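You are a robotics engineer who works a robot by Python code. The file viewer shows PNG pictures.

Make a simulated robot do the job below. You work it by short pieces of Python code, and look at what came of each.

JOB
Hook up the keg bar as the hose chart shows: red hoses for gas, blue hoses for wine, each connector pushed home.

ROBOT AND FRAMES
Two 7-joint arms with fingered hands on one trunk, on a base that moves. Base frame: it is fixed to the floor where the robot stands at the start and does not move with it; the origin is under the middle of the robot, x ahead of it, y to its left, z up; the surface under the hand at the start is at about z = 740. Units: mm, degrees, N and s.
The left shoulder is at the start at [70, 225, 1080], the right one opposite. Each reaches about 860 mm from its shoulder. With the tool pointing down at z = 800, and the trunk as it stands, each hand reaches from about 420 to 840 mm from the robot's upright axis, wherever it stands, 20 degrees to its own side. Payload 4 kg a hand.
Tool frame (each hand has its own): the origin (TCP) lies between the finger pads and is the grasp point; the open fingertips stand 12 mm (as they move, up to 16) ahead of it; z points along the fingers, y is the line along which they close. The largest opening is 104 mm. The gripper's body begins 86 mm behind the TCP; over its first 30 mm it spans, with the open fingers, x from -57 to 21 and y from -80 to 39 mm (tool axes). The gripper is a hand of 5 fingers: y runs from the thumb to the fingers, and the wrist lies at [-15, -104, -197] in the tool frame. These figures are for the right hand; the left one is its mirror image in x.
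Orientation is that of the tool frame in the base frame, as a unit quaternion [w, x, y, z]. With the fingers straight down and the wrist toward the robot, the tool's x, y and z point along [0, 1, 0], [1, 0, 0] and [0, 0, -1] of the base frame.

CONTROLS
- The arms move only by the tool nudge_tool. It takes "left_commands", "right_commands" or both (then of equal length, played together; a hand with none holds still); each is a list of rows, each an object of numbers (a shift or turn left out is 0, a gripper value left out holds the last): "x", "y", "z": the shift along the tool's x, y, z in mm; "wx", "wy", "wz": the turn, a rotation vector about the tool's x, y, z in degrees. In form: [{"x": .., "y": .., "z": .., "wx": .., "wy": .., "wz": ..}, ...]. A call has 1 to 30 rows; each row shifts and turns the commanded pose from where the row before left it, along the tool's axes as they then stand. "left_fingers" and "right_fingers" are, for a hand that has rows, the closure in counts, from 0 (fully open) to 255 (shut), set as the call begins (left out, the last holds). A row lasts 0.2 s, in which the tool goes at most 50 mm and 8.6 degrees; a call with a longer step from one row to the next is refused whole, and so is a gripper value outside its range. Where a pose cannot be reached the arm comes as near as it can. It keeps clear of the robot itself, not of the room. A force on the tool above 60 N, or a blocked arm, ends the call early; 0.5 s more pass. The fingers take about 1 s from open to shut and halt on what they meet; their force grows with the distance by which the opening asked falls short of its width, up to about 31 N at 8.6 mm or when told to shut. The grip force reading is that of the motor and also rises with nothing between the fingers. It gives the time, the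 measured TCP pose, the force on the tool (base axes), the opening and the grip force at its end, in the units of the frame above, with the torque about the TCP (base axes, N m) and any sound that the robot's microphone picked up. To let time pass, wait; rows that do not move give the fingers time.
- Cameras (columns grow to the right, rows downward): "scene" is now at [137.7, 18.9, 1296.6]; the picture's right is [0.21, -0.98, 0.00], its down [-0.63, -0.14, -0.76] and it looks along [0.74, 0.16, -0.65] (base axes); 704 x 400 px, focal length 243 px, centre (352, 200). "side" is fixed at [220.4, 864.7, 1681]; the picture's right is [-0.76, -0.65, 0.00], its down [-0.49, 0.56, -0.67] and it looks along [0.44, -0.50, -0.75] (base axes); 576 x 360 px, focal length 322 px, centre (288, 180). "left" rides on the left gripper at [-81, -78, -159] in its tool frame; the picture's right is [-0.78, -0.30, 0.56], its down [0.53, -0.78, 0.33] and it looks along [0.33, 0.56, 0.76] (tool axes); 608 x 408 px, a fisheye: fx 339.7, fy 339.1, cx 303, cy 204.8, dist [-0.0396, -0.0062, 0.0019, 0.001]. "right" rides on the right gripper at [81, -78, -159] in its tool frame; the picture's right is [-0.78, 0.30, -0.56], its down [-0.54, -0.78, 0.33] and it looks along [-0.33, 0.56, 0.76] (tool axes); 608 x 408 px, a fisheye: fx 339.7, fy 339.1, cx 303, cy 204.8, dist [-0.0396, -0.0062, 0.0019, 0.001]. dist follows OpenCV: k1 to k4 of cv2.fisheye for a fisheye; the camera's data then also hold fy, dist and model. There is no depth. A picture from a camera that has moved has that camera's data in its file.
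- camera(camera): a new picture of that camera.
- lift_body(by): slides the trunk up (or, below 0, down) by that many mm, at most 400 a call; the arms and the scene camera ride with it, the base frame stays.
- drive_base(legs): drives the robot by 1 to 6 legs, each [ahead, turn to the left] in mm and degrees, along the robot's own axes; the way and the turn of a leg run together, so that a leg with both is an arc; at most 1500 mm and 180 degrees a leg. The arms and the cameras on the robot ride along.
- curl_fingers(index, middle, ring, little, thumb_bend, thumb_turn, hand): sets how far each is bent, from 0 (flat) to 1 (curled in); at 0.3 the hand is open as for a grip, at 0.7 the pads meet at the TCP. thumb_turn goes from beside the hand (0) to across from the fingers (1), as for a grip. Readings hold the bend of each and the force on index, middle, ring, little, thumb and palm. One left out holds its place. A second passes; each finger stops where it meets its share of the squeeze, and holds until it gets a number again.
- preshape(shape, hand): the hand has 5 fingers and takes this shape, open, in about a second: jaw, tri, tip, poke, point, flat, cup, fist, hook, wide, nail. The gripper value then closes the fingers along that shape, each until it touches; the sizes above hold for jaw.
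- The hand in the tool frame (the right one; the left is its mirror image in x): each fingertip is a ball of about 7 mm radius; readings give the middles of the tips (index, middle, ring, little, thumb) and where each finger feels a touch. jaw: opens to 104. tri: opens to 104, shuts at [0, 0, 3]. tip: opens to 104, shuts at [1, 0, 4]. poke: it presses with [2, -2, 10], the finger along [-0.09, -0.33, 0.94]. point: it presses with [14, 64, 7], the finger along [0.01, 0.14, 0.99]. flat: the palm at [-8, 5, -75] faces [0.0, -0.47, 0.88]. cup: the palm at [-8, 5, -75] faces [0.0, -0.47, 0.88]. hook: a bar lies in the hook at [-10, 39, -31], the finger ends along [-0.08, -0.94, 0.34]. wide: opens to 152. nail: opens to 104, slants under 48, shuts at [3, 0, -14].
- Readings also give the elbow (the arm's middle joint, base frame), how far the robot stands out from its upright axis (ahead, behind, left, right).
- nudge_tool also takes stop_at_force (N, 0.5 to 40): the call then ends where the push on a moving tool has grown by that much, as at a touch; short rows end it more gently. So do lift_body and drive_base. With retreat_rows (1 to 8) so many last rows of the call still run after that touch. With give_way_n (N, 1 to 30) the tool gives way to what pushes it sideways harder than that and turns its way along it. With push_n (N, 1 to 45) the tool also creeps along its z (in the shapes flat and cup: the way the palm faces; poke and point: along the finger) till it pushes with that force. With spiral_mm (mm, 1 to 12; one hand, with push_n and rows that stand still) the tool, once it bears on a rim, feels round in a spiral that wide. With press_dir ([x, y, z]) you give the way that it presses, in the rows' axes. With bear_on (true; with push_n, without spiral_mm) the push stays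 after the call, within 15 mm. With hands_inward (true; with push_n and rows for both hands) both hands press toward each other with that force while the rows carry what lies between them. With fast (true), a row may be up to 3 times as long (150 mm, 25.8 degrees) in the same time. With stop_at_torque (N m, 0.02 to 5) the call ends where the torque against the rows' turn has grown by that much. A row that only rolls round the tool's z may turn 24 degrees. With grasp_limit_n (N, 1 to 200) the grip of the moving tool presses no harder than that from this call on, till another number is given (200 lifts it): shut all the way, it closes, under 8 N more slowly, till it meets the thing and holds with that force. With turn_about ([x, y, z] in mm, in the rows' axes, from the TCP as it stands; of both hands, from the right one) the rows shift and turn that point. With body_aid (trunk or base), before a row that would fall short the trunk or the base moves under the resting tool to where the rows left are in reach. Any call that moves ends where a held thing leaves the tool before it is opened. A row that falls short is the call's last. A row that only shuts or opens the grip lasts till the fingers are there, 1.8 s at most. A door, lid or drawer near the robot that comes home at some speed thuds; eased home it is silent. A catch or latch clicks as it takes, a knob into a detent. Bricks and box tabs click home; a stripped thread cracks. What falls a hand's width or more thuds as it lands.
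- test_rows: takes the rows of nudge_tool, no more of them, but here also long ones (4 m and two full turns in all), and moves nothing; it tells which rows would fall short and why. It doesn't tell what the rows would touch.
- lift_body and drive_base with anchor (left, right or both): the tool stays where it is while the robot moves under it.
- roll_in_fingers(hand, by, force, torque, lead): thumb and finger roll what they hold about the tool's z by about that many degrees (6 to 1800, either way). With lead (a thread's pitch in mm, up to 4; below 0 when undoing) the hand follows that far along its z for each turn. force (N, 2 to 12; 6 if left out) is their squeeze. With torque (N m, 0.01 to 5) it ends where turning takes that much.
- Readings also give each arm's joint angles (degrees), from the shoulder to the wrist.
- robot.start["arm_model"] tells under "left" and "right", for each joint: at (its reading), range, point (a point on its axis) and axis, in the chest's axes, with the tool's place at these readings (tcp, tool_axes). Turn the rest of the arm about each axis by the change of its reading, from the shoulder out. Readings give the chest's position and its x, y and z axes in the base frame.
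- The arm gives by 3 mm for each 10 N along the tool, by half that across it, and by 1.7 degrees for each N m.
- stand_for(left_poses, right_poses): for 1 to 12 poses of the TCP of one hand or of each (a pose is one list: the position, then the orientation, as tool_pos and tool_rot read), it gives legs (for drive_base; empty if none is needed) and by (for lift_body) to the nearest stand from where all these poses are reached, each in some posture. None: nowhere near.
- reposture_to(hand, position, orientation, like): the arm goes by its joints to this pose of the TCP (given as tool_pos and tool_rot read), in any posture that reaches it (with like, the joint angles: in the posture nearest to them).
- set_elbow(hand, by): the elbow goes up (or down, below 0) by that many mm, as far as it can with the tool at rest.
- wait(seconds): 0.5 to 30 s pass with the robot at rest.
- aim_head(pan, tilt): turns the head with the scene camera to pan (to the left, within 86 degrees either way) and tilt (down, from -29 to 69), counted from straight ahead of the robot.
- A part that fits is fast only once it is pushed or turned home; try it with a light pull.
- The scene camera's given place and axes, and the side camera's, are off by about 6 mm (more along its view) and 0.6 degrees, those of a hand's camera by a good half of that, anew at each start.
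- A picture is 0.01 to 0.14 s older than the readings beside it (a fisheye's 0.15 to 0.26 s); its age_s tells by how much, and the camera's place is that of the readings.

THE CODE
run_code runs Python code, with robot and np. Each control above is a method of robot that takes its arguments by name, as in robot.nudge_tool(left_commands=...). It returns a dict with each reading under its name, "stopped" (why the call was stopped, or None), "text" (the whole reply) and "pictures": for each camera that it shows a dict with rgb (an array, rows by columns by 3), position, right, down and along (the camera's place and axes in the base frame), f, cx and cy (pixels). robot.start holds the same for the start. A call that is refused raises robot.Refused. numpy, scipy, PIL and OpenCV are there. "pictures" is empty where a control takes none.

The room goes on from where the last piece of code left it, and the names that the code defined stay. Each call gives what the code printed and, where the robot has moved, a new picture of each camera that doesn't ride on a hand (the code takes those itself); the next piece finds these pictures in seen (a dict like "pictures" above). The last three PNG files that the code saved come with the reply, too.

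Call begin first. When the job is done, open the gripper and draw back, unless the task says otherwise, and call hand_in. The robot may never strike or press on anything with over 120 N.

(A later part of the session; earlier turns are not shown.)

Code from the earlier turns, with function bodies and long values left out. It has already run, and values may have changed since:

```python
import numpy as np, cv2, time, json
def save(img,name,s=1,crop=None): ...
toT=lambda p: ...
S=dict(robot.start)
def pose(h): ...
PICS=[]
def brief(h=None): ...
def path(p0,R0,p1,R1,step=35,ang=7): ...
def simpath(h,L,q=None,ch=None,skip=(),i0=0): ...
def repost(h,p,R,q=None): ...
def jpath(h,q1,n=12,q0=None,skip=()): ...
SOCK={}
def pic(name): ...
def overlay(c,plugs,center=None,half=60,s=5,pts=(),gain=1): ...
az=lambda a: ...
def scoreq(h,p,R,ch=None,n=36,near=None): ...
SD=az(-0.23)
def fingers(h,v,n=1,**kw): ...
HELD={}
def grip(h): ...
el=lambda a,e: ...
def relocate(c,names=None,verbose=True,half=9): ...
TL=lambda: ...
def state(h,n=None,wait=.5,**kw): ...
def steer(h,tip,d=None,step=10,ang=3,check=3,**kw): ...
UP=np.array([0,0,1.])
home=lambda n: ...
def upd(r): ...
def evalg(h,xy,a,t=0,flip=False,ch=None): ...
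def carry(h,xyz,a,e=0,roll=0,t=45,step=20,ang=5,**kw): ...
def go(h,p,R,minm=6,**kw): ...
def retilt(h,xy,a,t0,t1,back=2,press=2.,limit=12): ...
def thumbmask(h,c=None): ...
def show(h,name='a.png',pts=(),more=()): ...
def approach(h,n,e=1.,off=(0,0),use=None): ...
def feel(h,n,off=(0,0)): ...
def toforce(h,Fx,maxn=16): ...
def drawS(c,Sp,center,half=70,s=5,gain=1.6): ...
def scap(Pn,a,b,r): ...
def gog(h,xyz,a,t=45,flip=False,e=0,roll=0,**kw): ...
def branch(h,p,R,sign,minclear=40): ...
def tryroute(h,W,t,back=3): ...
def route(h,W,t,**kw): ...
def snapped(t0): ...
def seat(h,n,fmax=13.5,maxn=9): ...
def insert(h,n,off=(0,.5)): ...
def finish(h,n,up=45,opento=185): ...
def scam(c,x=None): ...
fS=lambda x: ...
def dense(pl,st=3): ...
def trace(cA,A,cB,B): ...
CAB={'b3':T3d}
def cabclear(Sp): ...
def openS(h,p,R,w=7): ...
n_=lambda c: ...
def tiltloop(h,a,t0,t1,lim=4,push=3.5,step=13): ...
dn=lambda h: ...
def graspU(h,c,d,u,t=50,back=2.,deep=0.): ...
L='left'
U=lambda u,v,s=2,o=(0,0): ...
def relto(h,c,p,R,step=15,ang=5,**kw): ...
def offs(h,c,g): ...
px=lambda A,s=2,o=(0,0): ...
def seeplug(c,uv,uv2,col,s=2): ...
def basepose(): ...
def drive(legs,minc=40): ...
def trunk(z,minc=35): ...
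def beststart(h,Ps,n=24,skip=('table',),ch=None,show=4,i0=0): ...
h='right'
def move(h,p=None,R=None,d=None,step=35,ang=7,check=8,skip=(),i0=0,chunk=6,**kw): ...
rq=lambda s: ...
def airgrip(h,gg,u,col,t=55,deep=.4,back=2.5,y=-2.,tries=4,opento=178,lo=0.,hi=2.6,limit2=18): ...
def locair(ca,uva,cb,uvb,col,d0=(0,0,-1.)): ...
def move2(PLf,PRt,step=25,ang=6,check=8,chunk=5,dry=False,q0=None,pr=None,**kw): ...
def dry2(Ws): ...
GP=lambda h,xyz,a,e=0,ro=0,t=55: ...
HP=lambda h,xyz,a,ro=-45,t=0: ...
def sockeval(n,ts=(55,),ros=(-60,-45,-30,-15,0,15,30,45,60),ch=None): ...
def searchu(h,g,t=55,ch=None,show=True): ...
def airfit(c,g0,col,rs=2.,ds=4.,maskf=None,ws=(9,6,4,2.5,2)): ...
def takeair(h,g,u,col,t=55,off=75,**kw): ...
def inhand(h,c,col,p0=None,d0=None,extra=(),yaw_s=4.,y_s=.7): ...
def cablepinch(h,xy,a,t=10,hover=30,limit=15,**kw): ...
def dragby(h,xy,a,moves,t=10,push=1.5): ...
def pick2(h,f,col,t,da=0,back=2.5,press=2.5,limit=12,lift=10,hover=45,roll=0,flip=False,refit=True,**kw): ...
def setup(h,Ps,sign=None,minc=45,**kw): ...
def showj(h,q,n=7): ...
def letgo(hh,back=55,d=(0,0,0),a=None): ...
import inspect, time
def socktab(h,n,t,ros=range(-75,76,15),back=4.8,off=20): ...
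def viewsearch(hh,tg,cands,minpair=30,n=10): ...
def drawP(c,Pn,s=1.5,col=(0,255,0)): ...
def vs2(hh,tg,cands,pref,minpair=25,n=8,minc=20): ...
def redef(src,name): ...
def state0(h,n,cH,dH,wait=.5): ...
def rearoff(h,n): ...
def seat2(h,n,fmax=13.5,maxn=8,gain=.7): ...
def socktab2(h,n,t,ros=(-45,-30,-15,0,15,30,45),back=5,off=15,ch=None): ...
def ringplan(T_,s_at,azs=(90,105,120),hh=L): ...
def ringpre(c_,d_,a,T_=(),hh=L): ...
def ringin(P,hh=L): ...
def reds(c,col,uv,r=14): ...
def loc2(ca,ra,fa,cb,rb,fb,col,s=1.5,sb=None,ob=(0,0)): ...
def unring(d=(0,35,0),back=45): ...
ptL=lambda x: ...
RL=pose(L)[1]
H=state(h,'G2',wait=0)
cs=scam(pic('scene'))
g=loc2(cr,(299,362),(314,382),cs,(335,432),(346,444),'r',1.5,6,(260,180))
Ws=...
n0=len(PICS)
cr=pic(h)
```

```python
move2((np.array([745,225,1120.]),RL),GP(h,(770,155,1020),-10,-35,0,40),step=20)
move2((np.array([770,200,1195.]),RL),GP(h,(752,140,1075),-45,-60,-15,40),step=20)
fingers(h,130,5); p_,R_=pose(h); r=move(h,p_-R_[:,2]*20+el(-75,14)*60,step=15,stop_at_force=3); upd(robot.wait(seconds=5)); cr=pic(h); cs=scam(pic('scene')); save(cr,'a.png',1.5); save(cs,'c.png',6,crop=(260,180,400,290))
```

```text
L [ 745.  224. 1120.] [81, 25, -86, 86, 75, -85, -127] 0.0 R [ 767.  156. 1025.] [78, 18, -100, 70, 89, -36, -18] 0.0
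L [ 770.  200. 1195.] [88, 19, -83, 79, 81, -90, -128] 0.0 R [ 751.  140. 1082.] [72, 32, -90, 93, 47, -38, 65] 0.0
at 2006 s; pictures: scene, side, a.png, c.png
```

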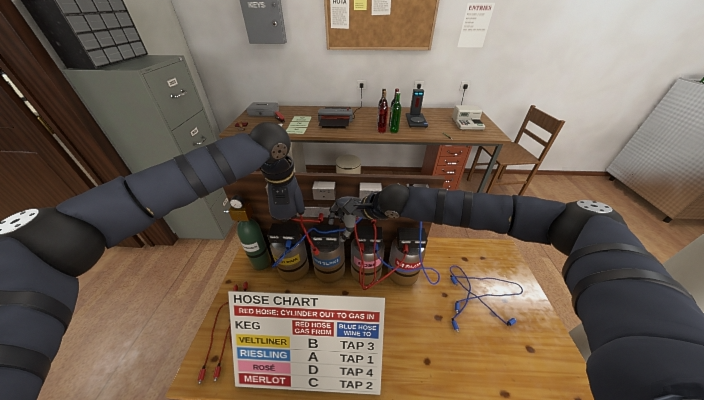

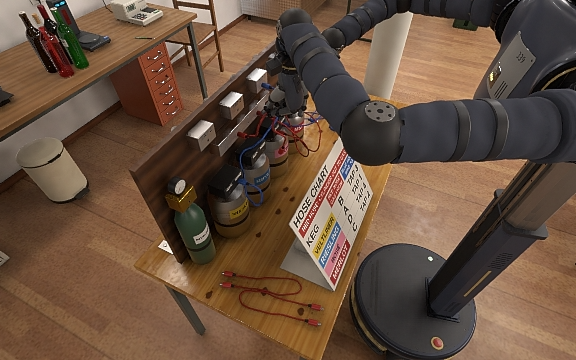

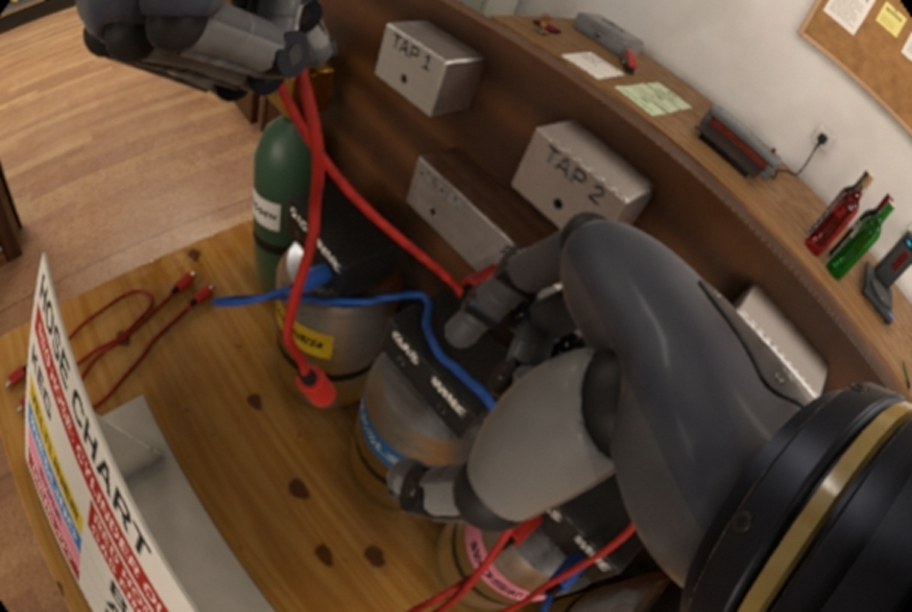

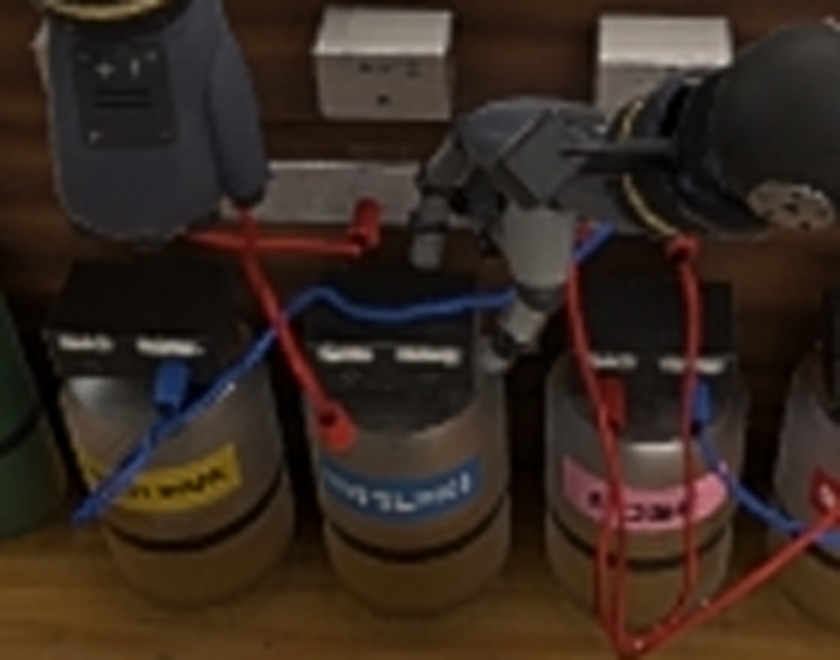

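```python
def deepT(h):
    H=HELD[h]; dl=H['d']; sg=1 if h=='left' else -1; up=np.array([sg*dl[2],0,-sg*dl[0]]); return float((H['c']-np.array([0,0,3.3]))@up)
def creep(h,T=(1,2,2)):
    out=[]
    for w in T:
        upd(robot.wait(seconds=w)); c=pic(h); tp,R=c['tool']; H=HELD[h]
        import io,contextlib
        with contextlib.redirect_stdout(io.StringIO()): p,d=inhand(h,c,H['col'],tp+R@H['c'],R@H['d'])
        H.update(cam=c,p=p,dw=d,tip=p+d*TL()); out.append((round(deepT(h),2),round(H['deep'],1),round(H['ahead'],1),S[h+'_finger_gap'],S[h+'_finger forces'][0],len(H['E'])))
    print('   creep',out); return out
def goodgrip(h,gg,u,col,t,deep=.8,back=1.5,tries=5,lim=17):
    for k in range(tries):
        if k: fingers(h,178,5); upd(robot.wait(seconds=1.5))
        airgrip(h,gg,u,col,t=t,deep=deep,back=back,tries=1,lo=-9,hi=9,limit2=lim); d0=deepT(h); H=HELD[h]; gg=(H['p'].copy(),H['dw'].copy()); dp=H['deep']
        if not(-1.5<dp<2.2) or S[h+'_finger forces'][0]<9: deep+=.5 if dp<.5 else -.5; print('   refused',round(d0,2)); continue
        o=creep(h); dr=o[-1][0]-o[0][0]; print('   d0 %.2f drift %.2f'%(d0,dr))
        if abs(dr)<.3 and abs(o[-1][0]-d0)<.8 and min(x[4] for x in o)>12 and o[-1][3]>6 and o[-1][2]<7.5 and o[-1][5]>18: return True
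        deep+=-.4 if (dr>0 and min(x[4] for x in o)>12) else .4
    return False
redef(inspect.getsource(takeair).replace("return airgrip(h,((pp*2+g1[0])/3,g2[1]),u,col,t=t,**kw)","return goodgrip(h,((pp*3+g1[0])/4,g2[1]),u,col,t,**kw)"),'takeair')
g=loc2(cr,(310,377),(323,397),cs,(332,424),(342,438),'r',1.5,6,(260,180))
if g[2]<.5: ok=takeair(h,g,el(-55,20),'r',t=45,deep=.7,off=55); print(ok); brief()
```

```text
tri [ 759.8  143.2 1021.6] [ 0.3 -0.1 -0.9] fit [ 760.2  145.1 1022.6] az -14 el -69 0.15 41
near [ 759.1  146.2 1023.1] [ 0.3 -0.1 -0.9] 0.16 62
tri [ 756.8  141.  1030.6] [0.2, 0.2] shift [-2.3 -5.3  7.5]
   0.3 65 {'t': 45.0, 'yaw': 0.8, 'ahead': -3.1, 'deep': 3.6, 'y': -3.9}
   0.19 63 {'t': 45.3, 'yaw': 1.2, 'ahead': 1.2, 'deep': 0.9, 'y': -2.3}
inhand n 34 rms 0.21 b 0.29 t 44.1 yaw -1.1 ahead 2.6 deep 0.8 az -15.2 el -69.3 gap 10.1
right t 2017.8 gap 10.1 [10.6, 0.0, 0.1, 0.0, 10.5, 0.0] tips [[1.6, 9.0, 4.1], [-7.3, -1.9, -58.7], [-0.3, -16.4, 3.2]] touch [[-0.4, 4.9, 2.6], None, None, None, [0.7, -11.1, 2.9]]
   creep [(0.26, np.float64(0.8), np.float64(2.6), 9.4, 16.2, 33), (0.23, np.float64(0.8), np.float64(2.6), 9.4, 16.2, 34), (0.23, np.float64(0.8), np.float64(2.9), 9.4, 16.2, 33)]
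   d0 0.33 drift -0.03
True
left p [ 770.9  200.8 1195.9] F [-0.6 -0.2 -0.4] gap 0.0 ff [0.0, 0.1, 0.1, 0.1, 0.0, 0.0] q [88, 19, -83, 79, 81, -90, -128] el [ 482.  395. 1382.]
right p [ 758.2  141.4 1032.8] F [ 0.4 -0.4 -0.1] gap 9.4 ff [16.2, 0.0, 0.0, 0.0, 16.2, 0.0] q [71, 31, -100, 81, 76, -12, 33] el [ 593. -289. 1286.]
at 2023 s; pictures: scene, side, a.png
```

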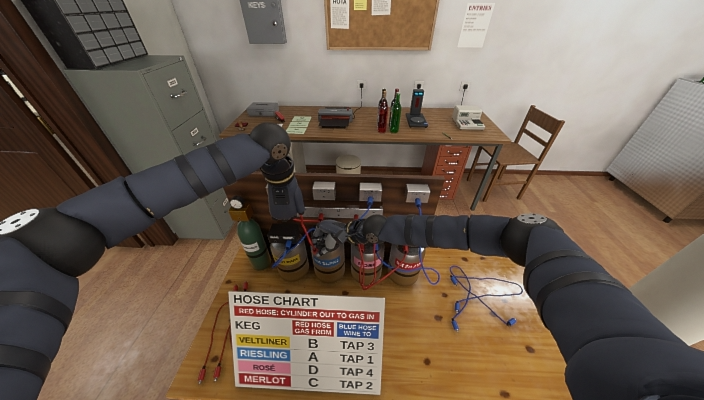

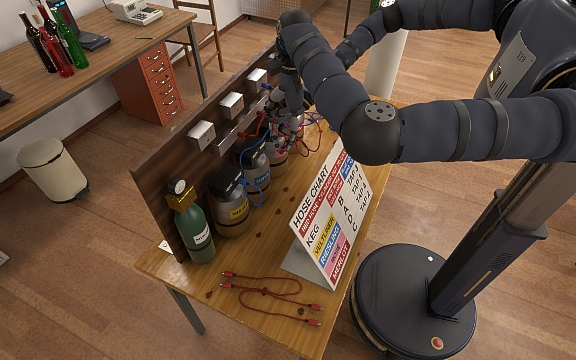

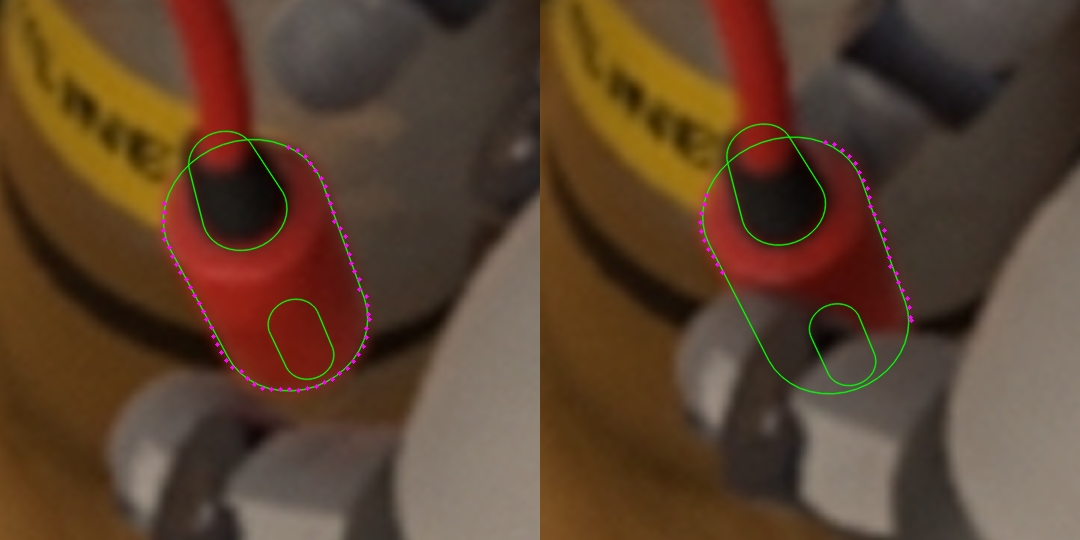

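```python
Ws=[((np.array([750,222,1140.]),RL),GP(h,(767,145,1025),-10,-42,-5,44)),((np.array([728,242,1080.]),RL),GP(h,(785,152,1000),0,-15,12,44)),((np.array([720,246,1045.]),RL),GP(h,(803,154,974),0,0,24,44))]
dry2(Ws+[((np.array([735,246,1035.]),RL),GP(h,(833,154,961),0,1,24,44))])
for a_,b_ in Ws:
    move2(a_,b_,step=20); H=state(h,wait=0); print('   deepT %.2f'%deepT(h),toT(S[h+'_force']))
    if S[h+'_finger_gap']<5 or abs(deepT(h))>2: break
H=state(h,'G2'); show(h,pts=[SOCK['G2']]); save(H['cam'],'b.png',1.5)
```

```text
True (49.9, 'plugs', 7, 'right') pair 40 {'left': 25, 'right': 43} {'left': [83, 24, -86, 85, 77, -86, -127], 'right': [80, 21, -104, 73, 95, -30, -17]} dist 135
True (56.9, 'plugs', 7, 'right') pair 33 {'left': 30, 'right': 30} {'left': [78, 29, -89, 89, 73, -80, -126], 'right': [85, 12, -117, 74, 66, -30, -10]} dist 129
True (33.7, 'chart', 18, 'right') pair 9 {'left': 36, 'right': 25} {'left': [74, 29, -91, 89, 70, -77, -126], 'right': [82, 3, -122, 69, 44, -40, 1]} dist 138
True (19.8, 'heads', 10, 'right') pair 12 {'left': 39, 'right': 24} {'left': [74, 27, -91, 84, 70, -76, -128], 'right': [79, 1, -123, 59, 47, -35, -4]} dist 148
L [ 749.  222. 1139.] [83, 24, -86, 85, 77, -86, -127] 0.0 R [ 766.  147. 1028.] [79, 21, -102, 73, 94, -31, -17] 8.3
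inhand n 30 rms 0.13 b 0.34 t 43.4 yaw 0.8 ahead 3.2 deep 0.6 az -9.0 el -41.4 gap 8.3
   deepT -0.04 [0.4 0.5 1. ]
L [ 728.  244. 1080.] [77, 29, -88, 90, 72, -81, -126] 0.0 R [ 782.  153. 1004.] [84, 12, -115, 74, 65, -32, -11] 8.2
inhand n 31 rms 0.20 b 0.34 t 41.6 yaw 1.1 ahead 2.8 deep 0.6 az 1.6 el -12.8 gap 8.2
   deepT 0.01 [ 0.2 -0.8 -0.4]
Traceback (most recent call last):
  File "code324", line 4, in <module>
    move2(a_,b_,step=20); H=state(h,wait=0); print('   deepT %.2f'%deepT(h),toT(S[h+'_force']))
    ~~~~~^^^^^^^^^^^^^^^
  File "code180", line 18, in move2
    if s['clear'][0]<check or s['pair']<10: raise Exception('clearance %s'%s)
                                            ^^^^^^^^^^^^^^^^^^^^^^^^^^^^^^^^^
Exception: clearance {'ok': True, 'clear': (33.7, 'chart', 18, 'right'), 'pair': 9, 'mg': {'left': 35, 'right': 27}, 'q': {'left': array([  73.8,   29.3,  -89.5,   89.4,   69.2,  -77.6, -126.2]), 'right': array([  80.7,    3.7, -120.5,   69. ,   43.5,  -41.1,   -0. ])}}
at 2029 s; pictures: scene, side
```

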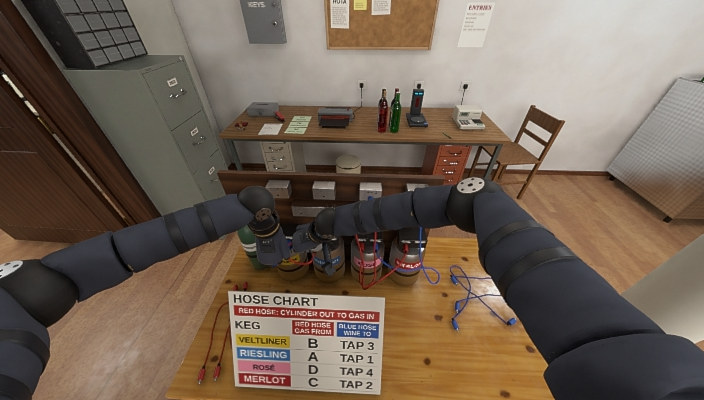

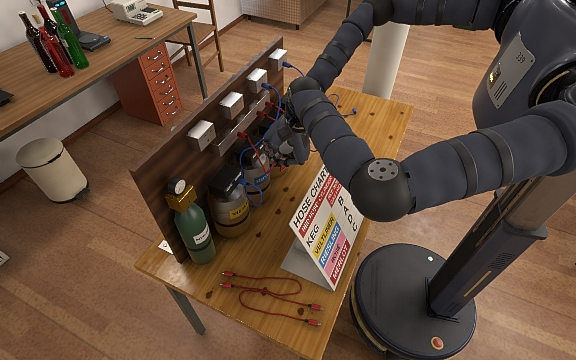

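```python
move2((np.array([735,251,1035.]),RL),GP(h,(806,154,970),0,0,17,42),step=20); H=state(h,'G2'); print('   deepT %.2f'%deepT(h)); show(h,pts=[SOCK['G2']]); save(H['cam'],'b.png',1.5)
```

```text
L [ 736.  250. 1036.] [74, 28, -90, 85, 70, -76, -129] 0.0 R [800. 155. 975.] [79, 8, -117, 71, 39, -36, 4] 7.9
inhand n 34 rms 0.17 b 0.38 t 35.3 yaw 1.7 ahead 2.5 deep 0.6 az 3.7 el 5.6 gap 7.9
   tip-sock: along -20.3 left -1.2 up 15.3 reloc [-0.4 -0.5  0.7] ['W2', 'OUT'] F [ 0.3  0.  -0.2] ff 16.0
   deepT 0.53
at 2033 s; pictures: scene, side, a.png, b.png
```

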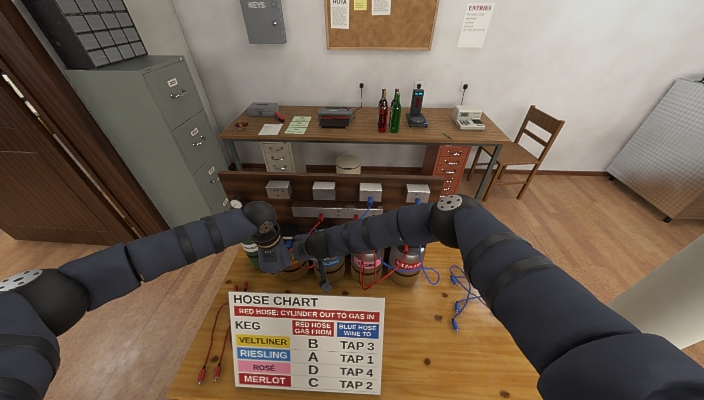

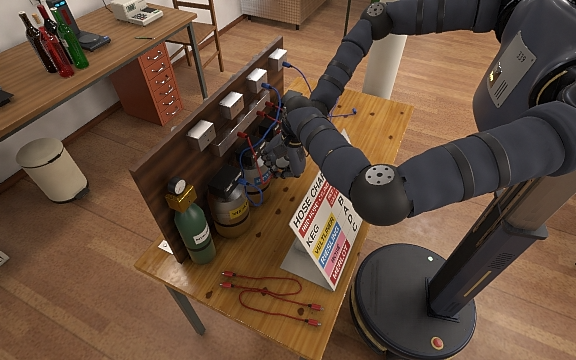

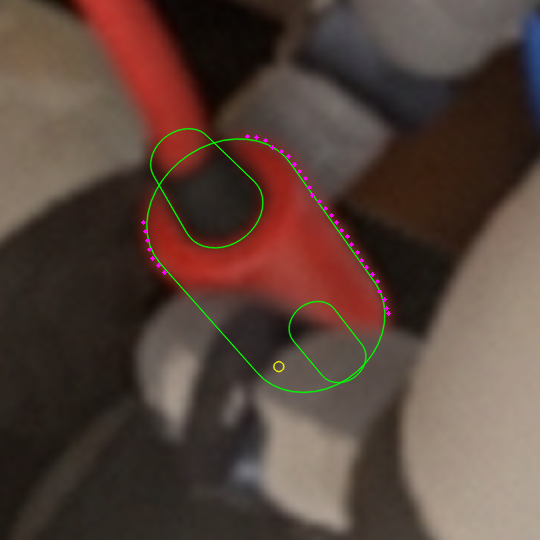

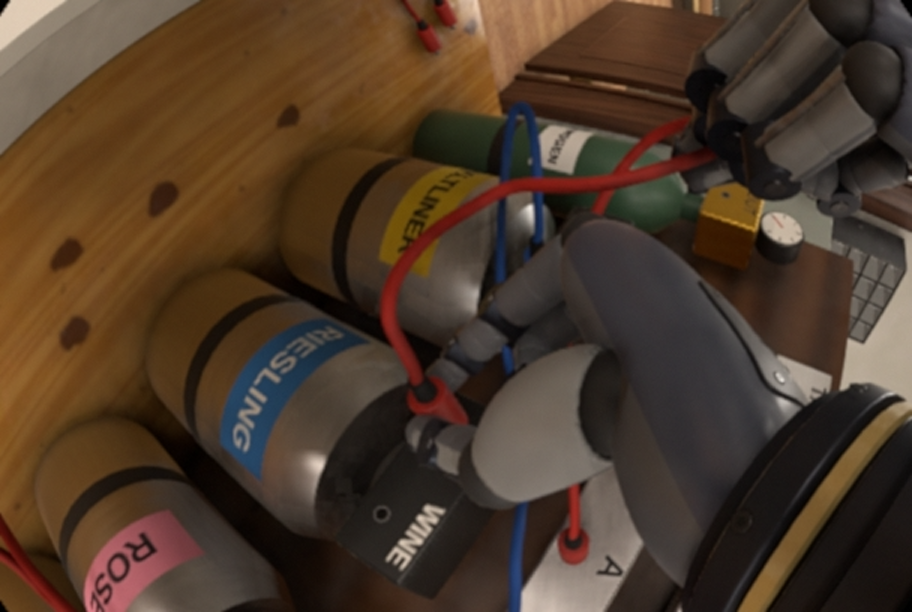

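```python
steer(h,SOCK['G2']-12*SD+UP*2,el(-.23,1)); H=state(h,'G2'); ok=insert(h,'G2'); grip(h)
```

```text
inhand n 35 rms 0.21 b 0.33 t 31.6 yaw 0.5 ahead 2.7 deep 0.5 az -0.1 el 5.2 gap 8.0
   tip-sock: along -11.9 left 0.1 up 3.5 reloc [ 0.2 -1.5  0.7] ['W2', 'OUT'] F [-0.6 -0.6 -0.5] ff 15.7
inhand n 36 rms 0.29 b 0.03 t 27.8 yaw 0.1 ahead 2.9 deep 0.4 az 0.4 el 4.8 gap 8.2
   tip-sock: along -4.1 left -0.6 up 1.0 reloc [ 0.2 -1.2  0.7] ['T1', 'W2', 'OUT'] F [ 0.4 -0.5  0. ] ff 16.8
   clearance at home (15.8, 'heads', 10)
   feel: stopped in row 11 (r [-1.1 -1.5 -0.2]
inhand n 36 rms 0.26 b 0.23 t 28.8 yaw -0.1 ahead 3.3 deep 0.5 az -0.1 el 3.9 gap 8.3
   tip-sock: along 2.7 left 0.8 up -0.5 reloc [ 0.3 -1.2  0.4] ['T1', 'W2', 'OUT'] F [-0.4 -0.8 -0.3] ff 16.8
   rear left -0.3 up -2.4 depth 2.8 fw 3.5
inhand n 37 rms 0.18 b 0.34 t 30.5 yaw -1.1 ahead 2.8 deep 0.2 az -1.5 el 2.4 gap 8.1
   tip-sock: along 3.9 left 0.9 up -0.7 reloc [ 0.6 -1.5 -0.2] ['T1', 'W2', 'OUT'] F [-5.  -0.5  0.7] ff 17.1
   rear left 0.6 up -1.6 depth 3.9 fw 3.5
inhand n 36 rms 0.23 b 0.39 t 33.3 yaw -2.1 ahead 3.0 deep -0.3 az -3.3 el -0.2 gap 8.2
   tip-sock: along 4.9 left 1.5 up -1.7 reloc [-0.  -0.7  0.1] ['T1', 'W2', 'OUT'] F [-6.8 -0.4 -0.2] ff 17.1
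   rear left 2.3 up -1.1 depth 4.9 fw 3.5
inhand n 38 rms 0.15 b 0.39 t 34.9 yaw -2.0 ahead 2.3 deep 0.5 az -3.6 el -1.9 gap 8.2
   tip-sock: along 4.6 left 1.0 up -0.7 reloc [-0.  -0.7  0.5] ['T1', 'W2', 'G1', 'OUT'] F [-11.2   1.3   0. ] ff 17.9
   rear left 2.0 up 0.9 depth 4.7 fw 1.7
inhand n 38 rms 0.25 b 0.35 t 32.8 yaw -0.8 ahead 3.5 deep 0.1 az -1.7 el -0.4 gap 8.2
   tip-sock: along 6.3 left 1.6 up -1.8 reloc [-0.2 -0.9  0.4] ['T1', 'W2', 'G1', 'OUT'] F [-12.5   2.    0.5] ff 18.6
   rear left 1.3 up -1.1 depth 6.3 fw 1.3
  >> 2049.8 ['heard: snap']
inhand n 37 rms 0.33 b 0.38 t 32.5 yaw -0.6 ahead 3.8 deep -0.0 az -1.4 el -0.0 gap 8.2
   tip-sock: along 9.5 left 1.1 up -1.0 reloc [ 0.7 -0.7  0.1] ['T1', 'W2', 'G1', 'OUT'] F [-9.2  1.9  0.6] ff 19.4
snapped True
right t 2050.3 gap 8.2 [19.4, 0.0, 0.0, 0.1, 17.2, 0.0] tips [[2.1, 9.7, 4.0], [-7.0, -2.8, -58.8], [2.4, -15.1, 2.6]] touch [[1.0, 4.7, 4.4], None, None, None, [1.6, -9.8, 2.2]]
at 2050 s; pictures: scene, side, a.png
```

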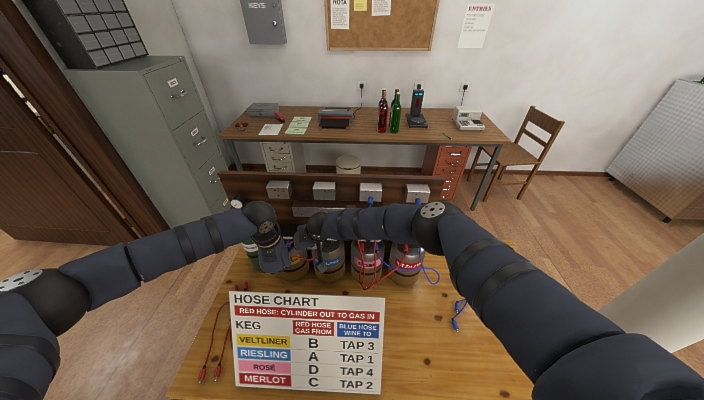

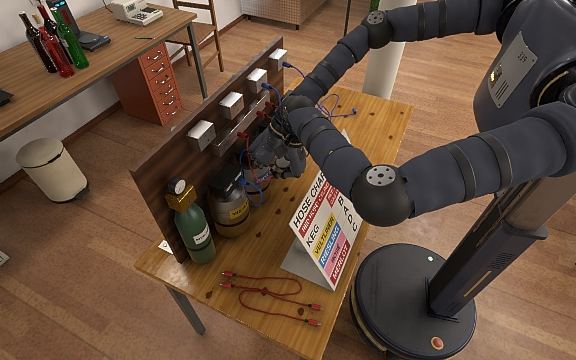

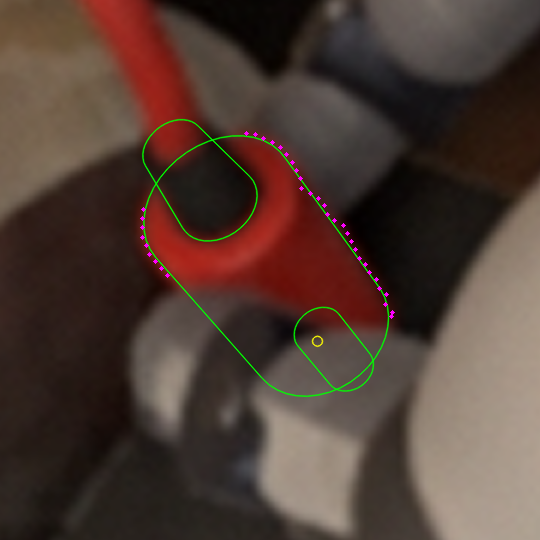

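```python
move(L,d=(-5,8,0),check=None); finish(h,'G2',up=40); move(h,*GP(h,(775,90,1070),0,-15,5,35),i0=2); move(h,*GP(h,(700,-60,1200),-20,-45,0,45))
Q=(np.array([765,190,935.]),RL); s=simpath(L,path(*pose(L),*Q)); print(s)
upd(robot.wait(seconds=.5)); cr=pic(h); save(cr,'a.png',1.5); save(pic(L),'b.png',1.5)
```

```text
inhand n 34 rms 0.22 b 0.38 t 31.2 yaw 4.9 ahead 4.2 deep 0.7 az 3.9 el -0.1 gap 8.1
   tip-sock: along 9.2 left 1.0 up -0.4 reloc [0.4 0.  0.5] ['T1', 'W2', 'G1', 'OUT'] F [ 3.1  1.  -0.3] ff 17.3
pull test [2.3 0.3 0.2] 9.2
{'ok': True, 'clear': (25.9, 'chart', 4), 'self': 142, 'pair': 155, 'margin': 35, 'q': array([  65.2,   11.8,  -93.5,   62.5,   65.2,  -66.1, -131.5])}
at 2066 s; pictures: scene, side, a.png, b.png
```

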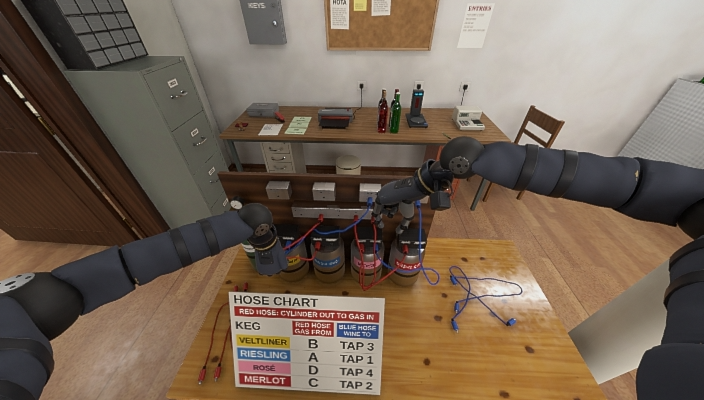

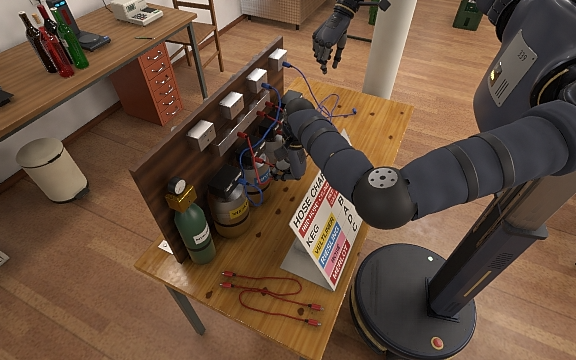

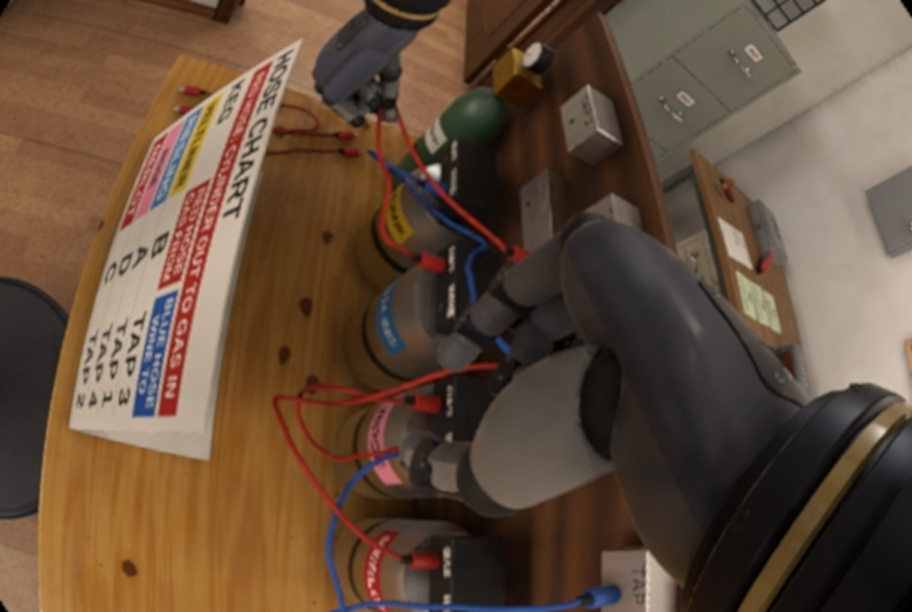

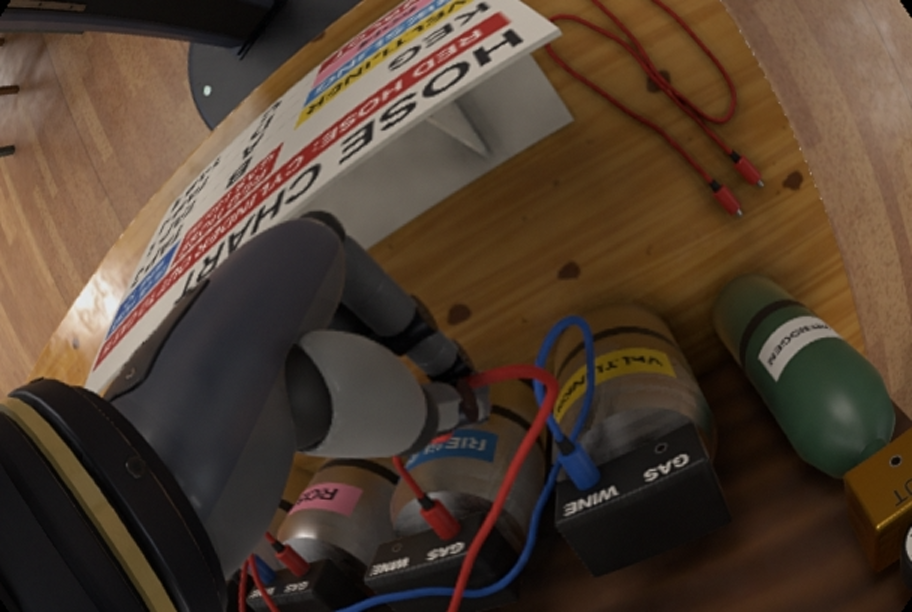

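```python
r=move(L,np.array([775,212,920.]),RL,step=14,stop_at_force=3); fingers(L,150,4); p_,R_=pose(L)
r=move(L,p_+R_[:,1]*8-R_[:,2]*45,step=12,stop_at_force=3); print(r['stopped']); r=move(L,np.array([745,215,1100.]),step=20,stop_at_force=3); print(r['stopped']); upd(robot.wait(seconds=1)); cl=relocate(pic(L)); cr=relocate(pic(h)); save(cl,'b.png',1.5); save(cr,'a.png',1.5); save(np.hstack([overlay(cl,[home(n)],half=35,s=6,gain=1.6) for n in('G2','W1')]+[overlay(cr,[home('A')],half=35,s=6,gain=1.6)]),'c.png')
```

```text
None
None
reloc left ['T1', 'IN', 'B', 'G1', 'OUT'] [-1.8 -1.   0.2] [-4. -5.  8.] rms 0.16
relocate: too few 0
at 2085 s; pictures: scene, side, b.png, a.png, c.png
```

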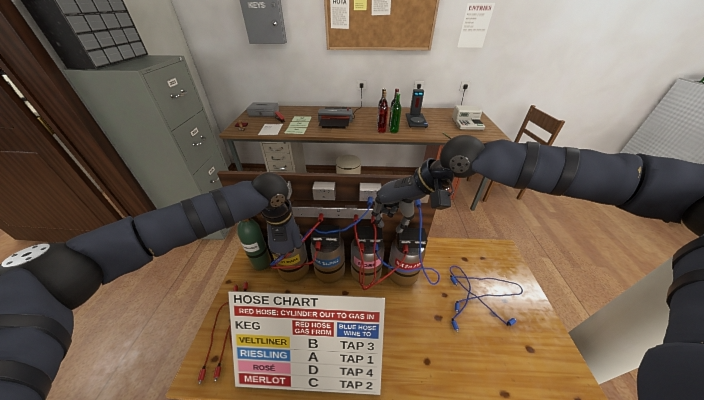

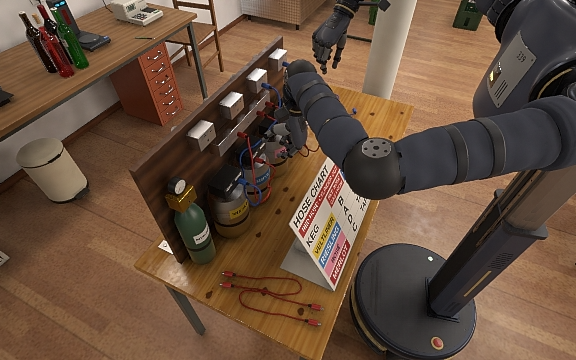

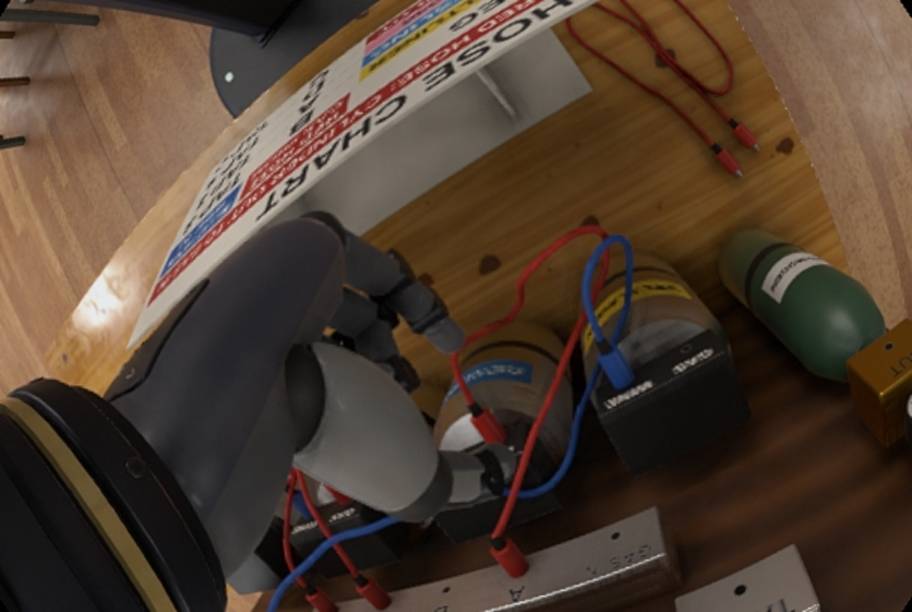

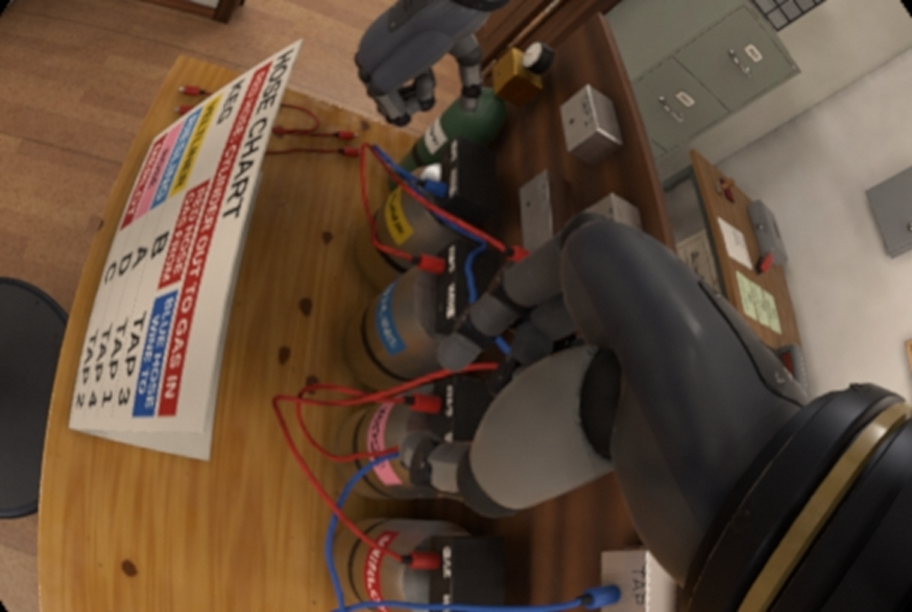

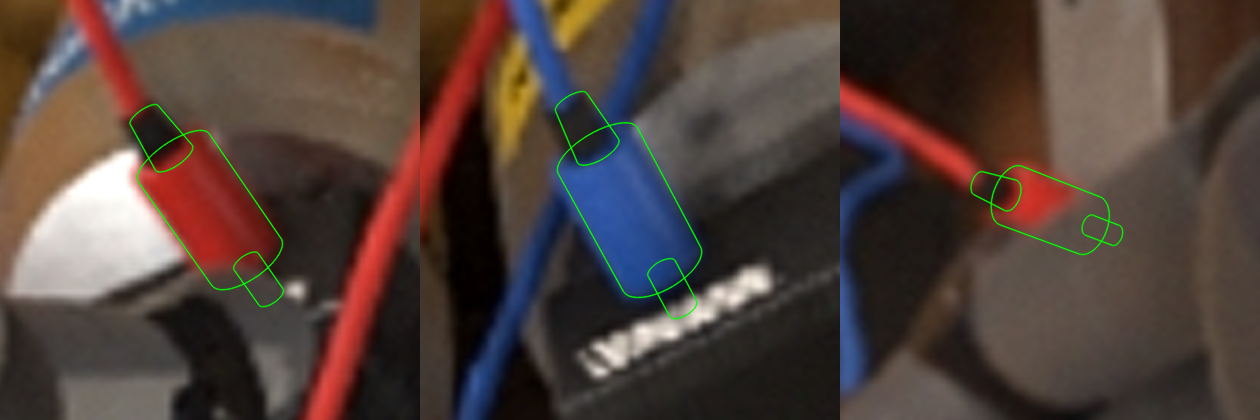

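```python
T_=trace(cl,[U(u,v,1.5) for u,v in [(498,538),(512,495),(530,445),(550,390),(575,335),(598,285),(607,250),(603,233),(585,230),(555,243),(528,270),(520,300),(505,320),(475,335),(455,355),(460,385),(474,408)]],cr,[U(u,v,1.5) for u,v in [(508,252),(480,236),(440,210),(400,178),(370,147),(361,150),(366,190),(372,225),(378,246),(400,254),(418,260)]])
print(T_[::6].round().astype(int).tolist()); CAB['r2']=T_
move(L,d=(-10,0,170)); move(h,*GP(h,(690,-80,1220),0,-30,0,45)); drive([[0,-19]]); brief()
PL0=graspU(L,(700,-20,1280),(0,0,-1.),az(100),t=0,back=0,deep=15); sc_,q=scoreq(L,*PL0,near=np.array([68.6,48.6,-99.1,119.,136.3,39.,23.2])); print(sc_,q); showj(L,q,6)
```

```text
[[874, 147, 1035], [859, 162, 1022], [846, 177, 1010], [834, 192, 998], [821, 208, 986], [809, 225, 976], [798, 242, 964], [787, 260, 953], [772, 278, 947], [753, 290, 948], [742, 272, 953], [742, 250, 962], [757, 227, 946], [775, 201, 927], [769, 180, 948], [779, 159, 954], [802, 154, 960]]
sweep (163.3, 'plugs', 0, 'left') to 172 0 -6
base [ 172.2   -0.    -6.3 1387.2] None
left p [ 777.    18.  1270.9] F [-0.2 -0.4  0.3] gap 41.7 ff [0.0, 0.0, 0.1, 0.2, 0.1, 0.0] q [94, 24, -79, 86, 86, -98, -126] el [ 582.  296. 1412.]
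right p [ 630.6 -246.  1224. ] F [ 0.  -0.2  0.4] gap 28.3 ff [0.0, 0.1, 0.0, 0.0, 0.0, 0.0] q [104, 66, -101, 119, 101, -50, -32] el [ 328. -539. 1421.]
18.78715590952538 [  91.3   49.4 -117.   125.2  142.7   46.1   30.7]
((150.8, 'plugs', 0), 182, 66) [([778, 19, 1271], [0.7, -0.2, -0.7]), ([740, -36, 1229], [0.6, -0.2, -0.7]), ([687, -81, 1213], [0.4, -0.3, -0.9]), ([650, -109, 1230], [0.0, -0.5, -0.8]), ([658, -100, 1265], [-0.1, -0.9, -0.5]), ([702, -32, 1280], [0.2, -1.0, -0.0])]
at 2090 s; pictures: scene, side
```

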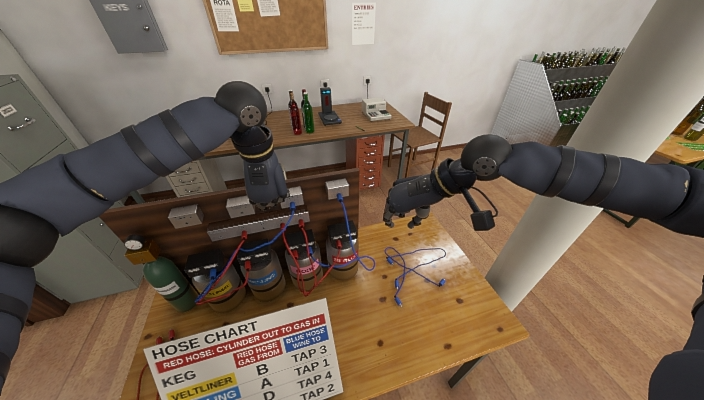

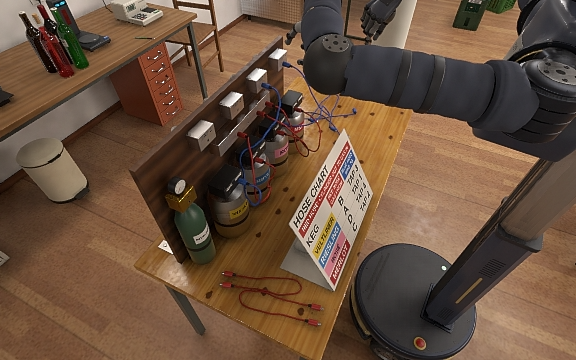

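```python
Pv=GP(h,(700,-370,1010),-10,-25,0,45); sc_,q2_=scoreq(h,*Pv,near=np.array([45,60,-65,100,50,-35,-20])); j=jpath(h,q2_,n=16); print(sc_,q2_,j); assert j[0][0]>60 and j[1]>20 and j[2]>60
repost(h,*Pv,q2_); j=jpath(L,q,n=16); print(j); assert j[0][0]>60 and j[2]>60
repost(L,*PL0,q); r=upd(robot.lift_body(by=-85)); upd(robot.wait(seconds=.5)); brief(); cr=pic(h); save(cr,'a.png',2)
```

```text
45.0 [ 45.6  58.7 -58.   83.6 103.1 -52.1 -87.1] ((177.5, 'plugs', 7), 212, 197)
((151.4, 'plugs', 0), 182, 245)
left p [ 702.5  -31.3 1196.4] F [-0.9 -0.3 -0.7] gap 41.4 ff [0.1, 0.1, 0.1, 0.0, 0.0, 0.0] q [92, 49, -118, 125, 143, 46, 31] el [ 520.  426. 1300.]
right p [ 695.3 -369.1  929.2] F [-0.3 -0.  -0.2] gap 28.3 ff [0.0, 0.0, 0.0, 0.0, 0.1, 0.0] q [44, 58, -55, 83, 102, -53, -87] el [ 323. -515. 1173.]
at 2098 s; pictures: scene, side, a.png
```

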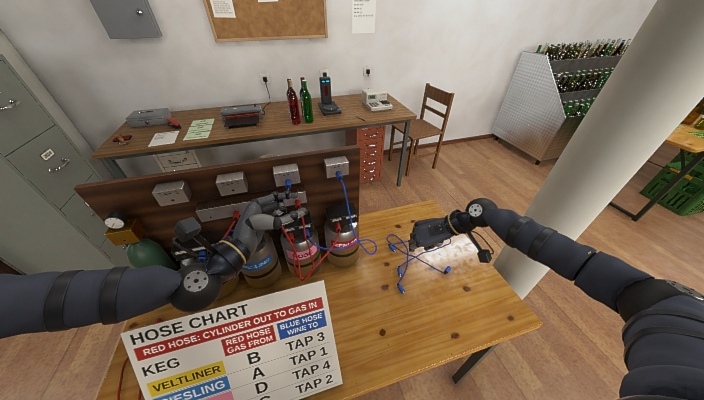

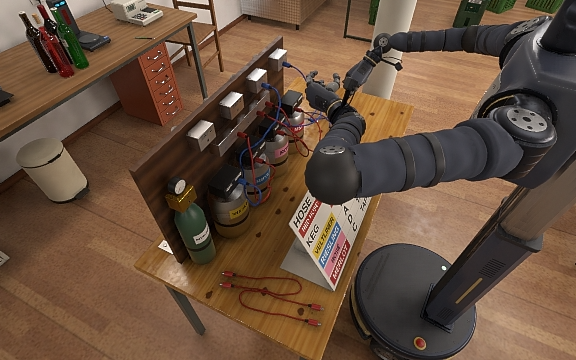

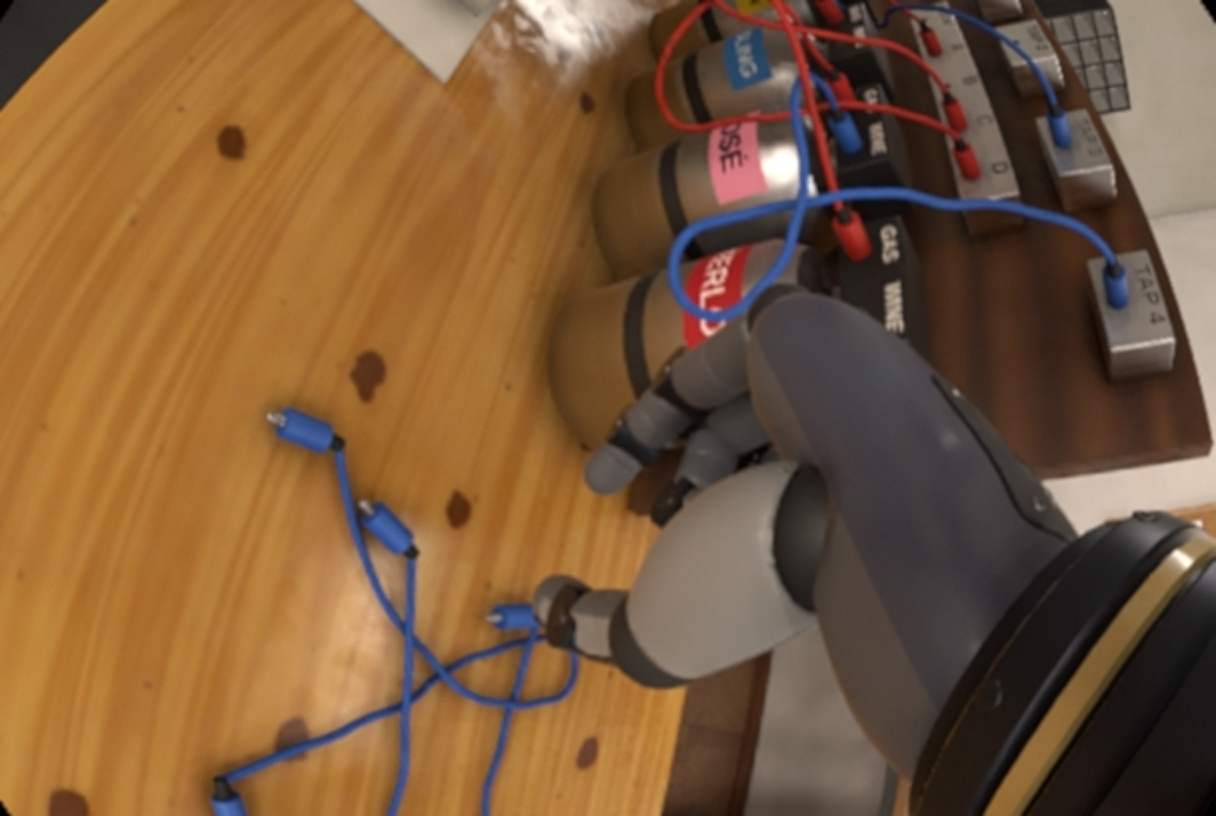

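```python
move(h,*GP(h,(770,-420,880),-10,-30,0,45)); upd(robot.wait(seconds=.5)); cr2=pic(h); save(cr2,'a.png',2); save(cr,'b.png',8,crop=(170,290,300,380))
```

```text
at 2100 s; pictures: scene, side, a.png, b.png
```

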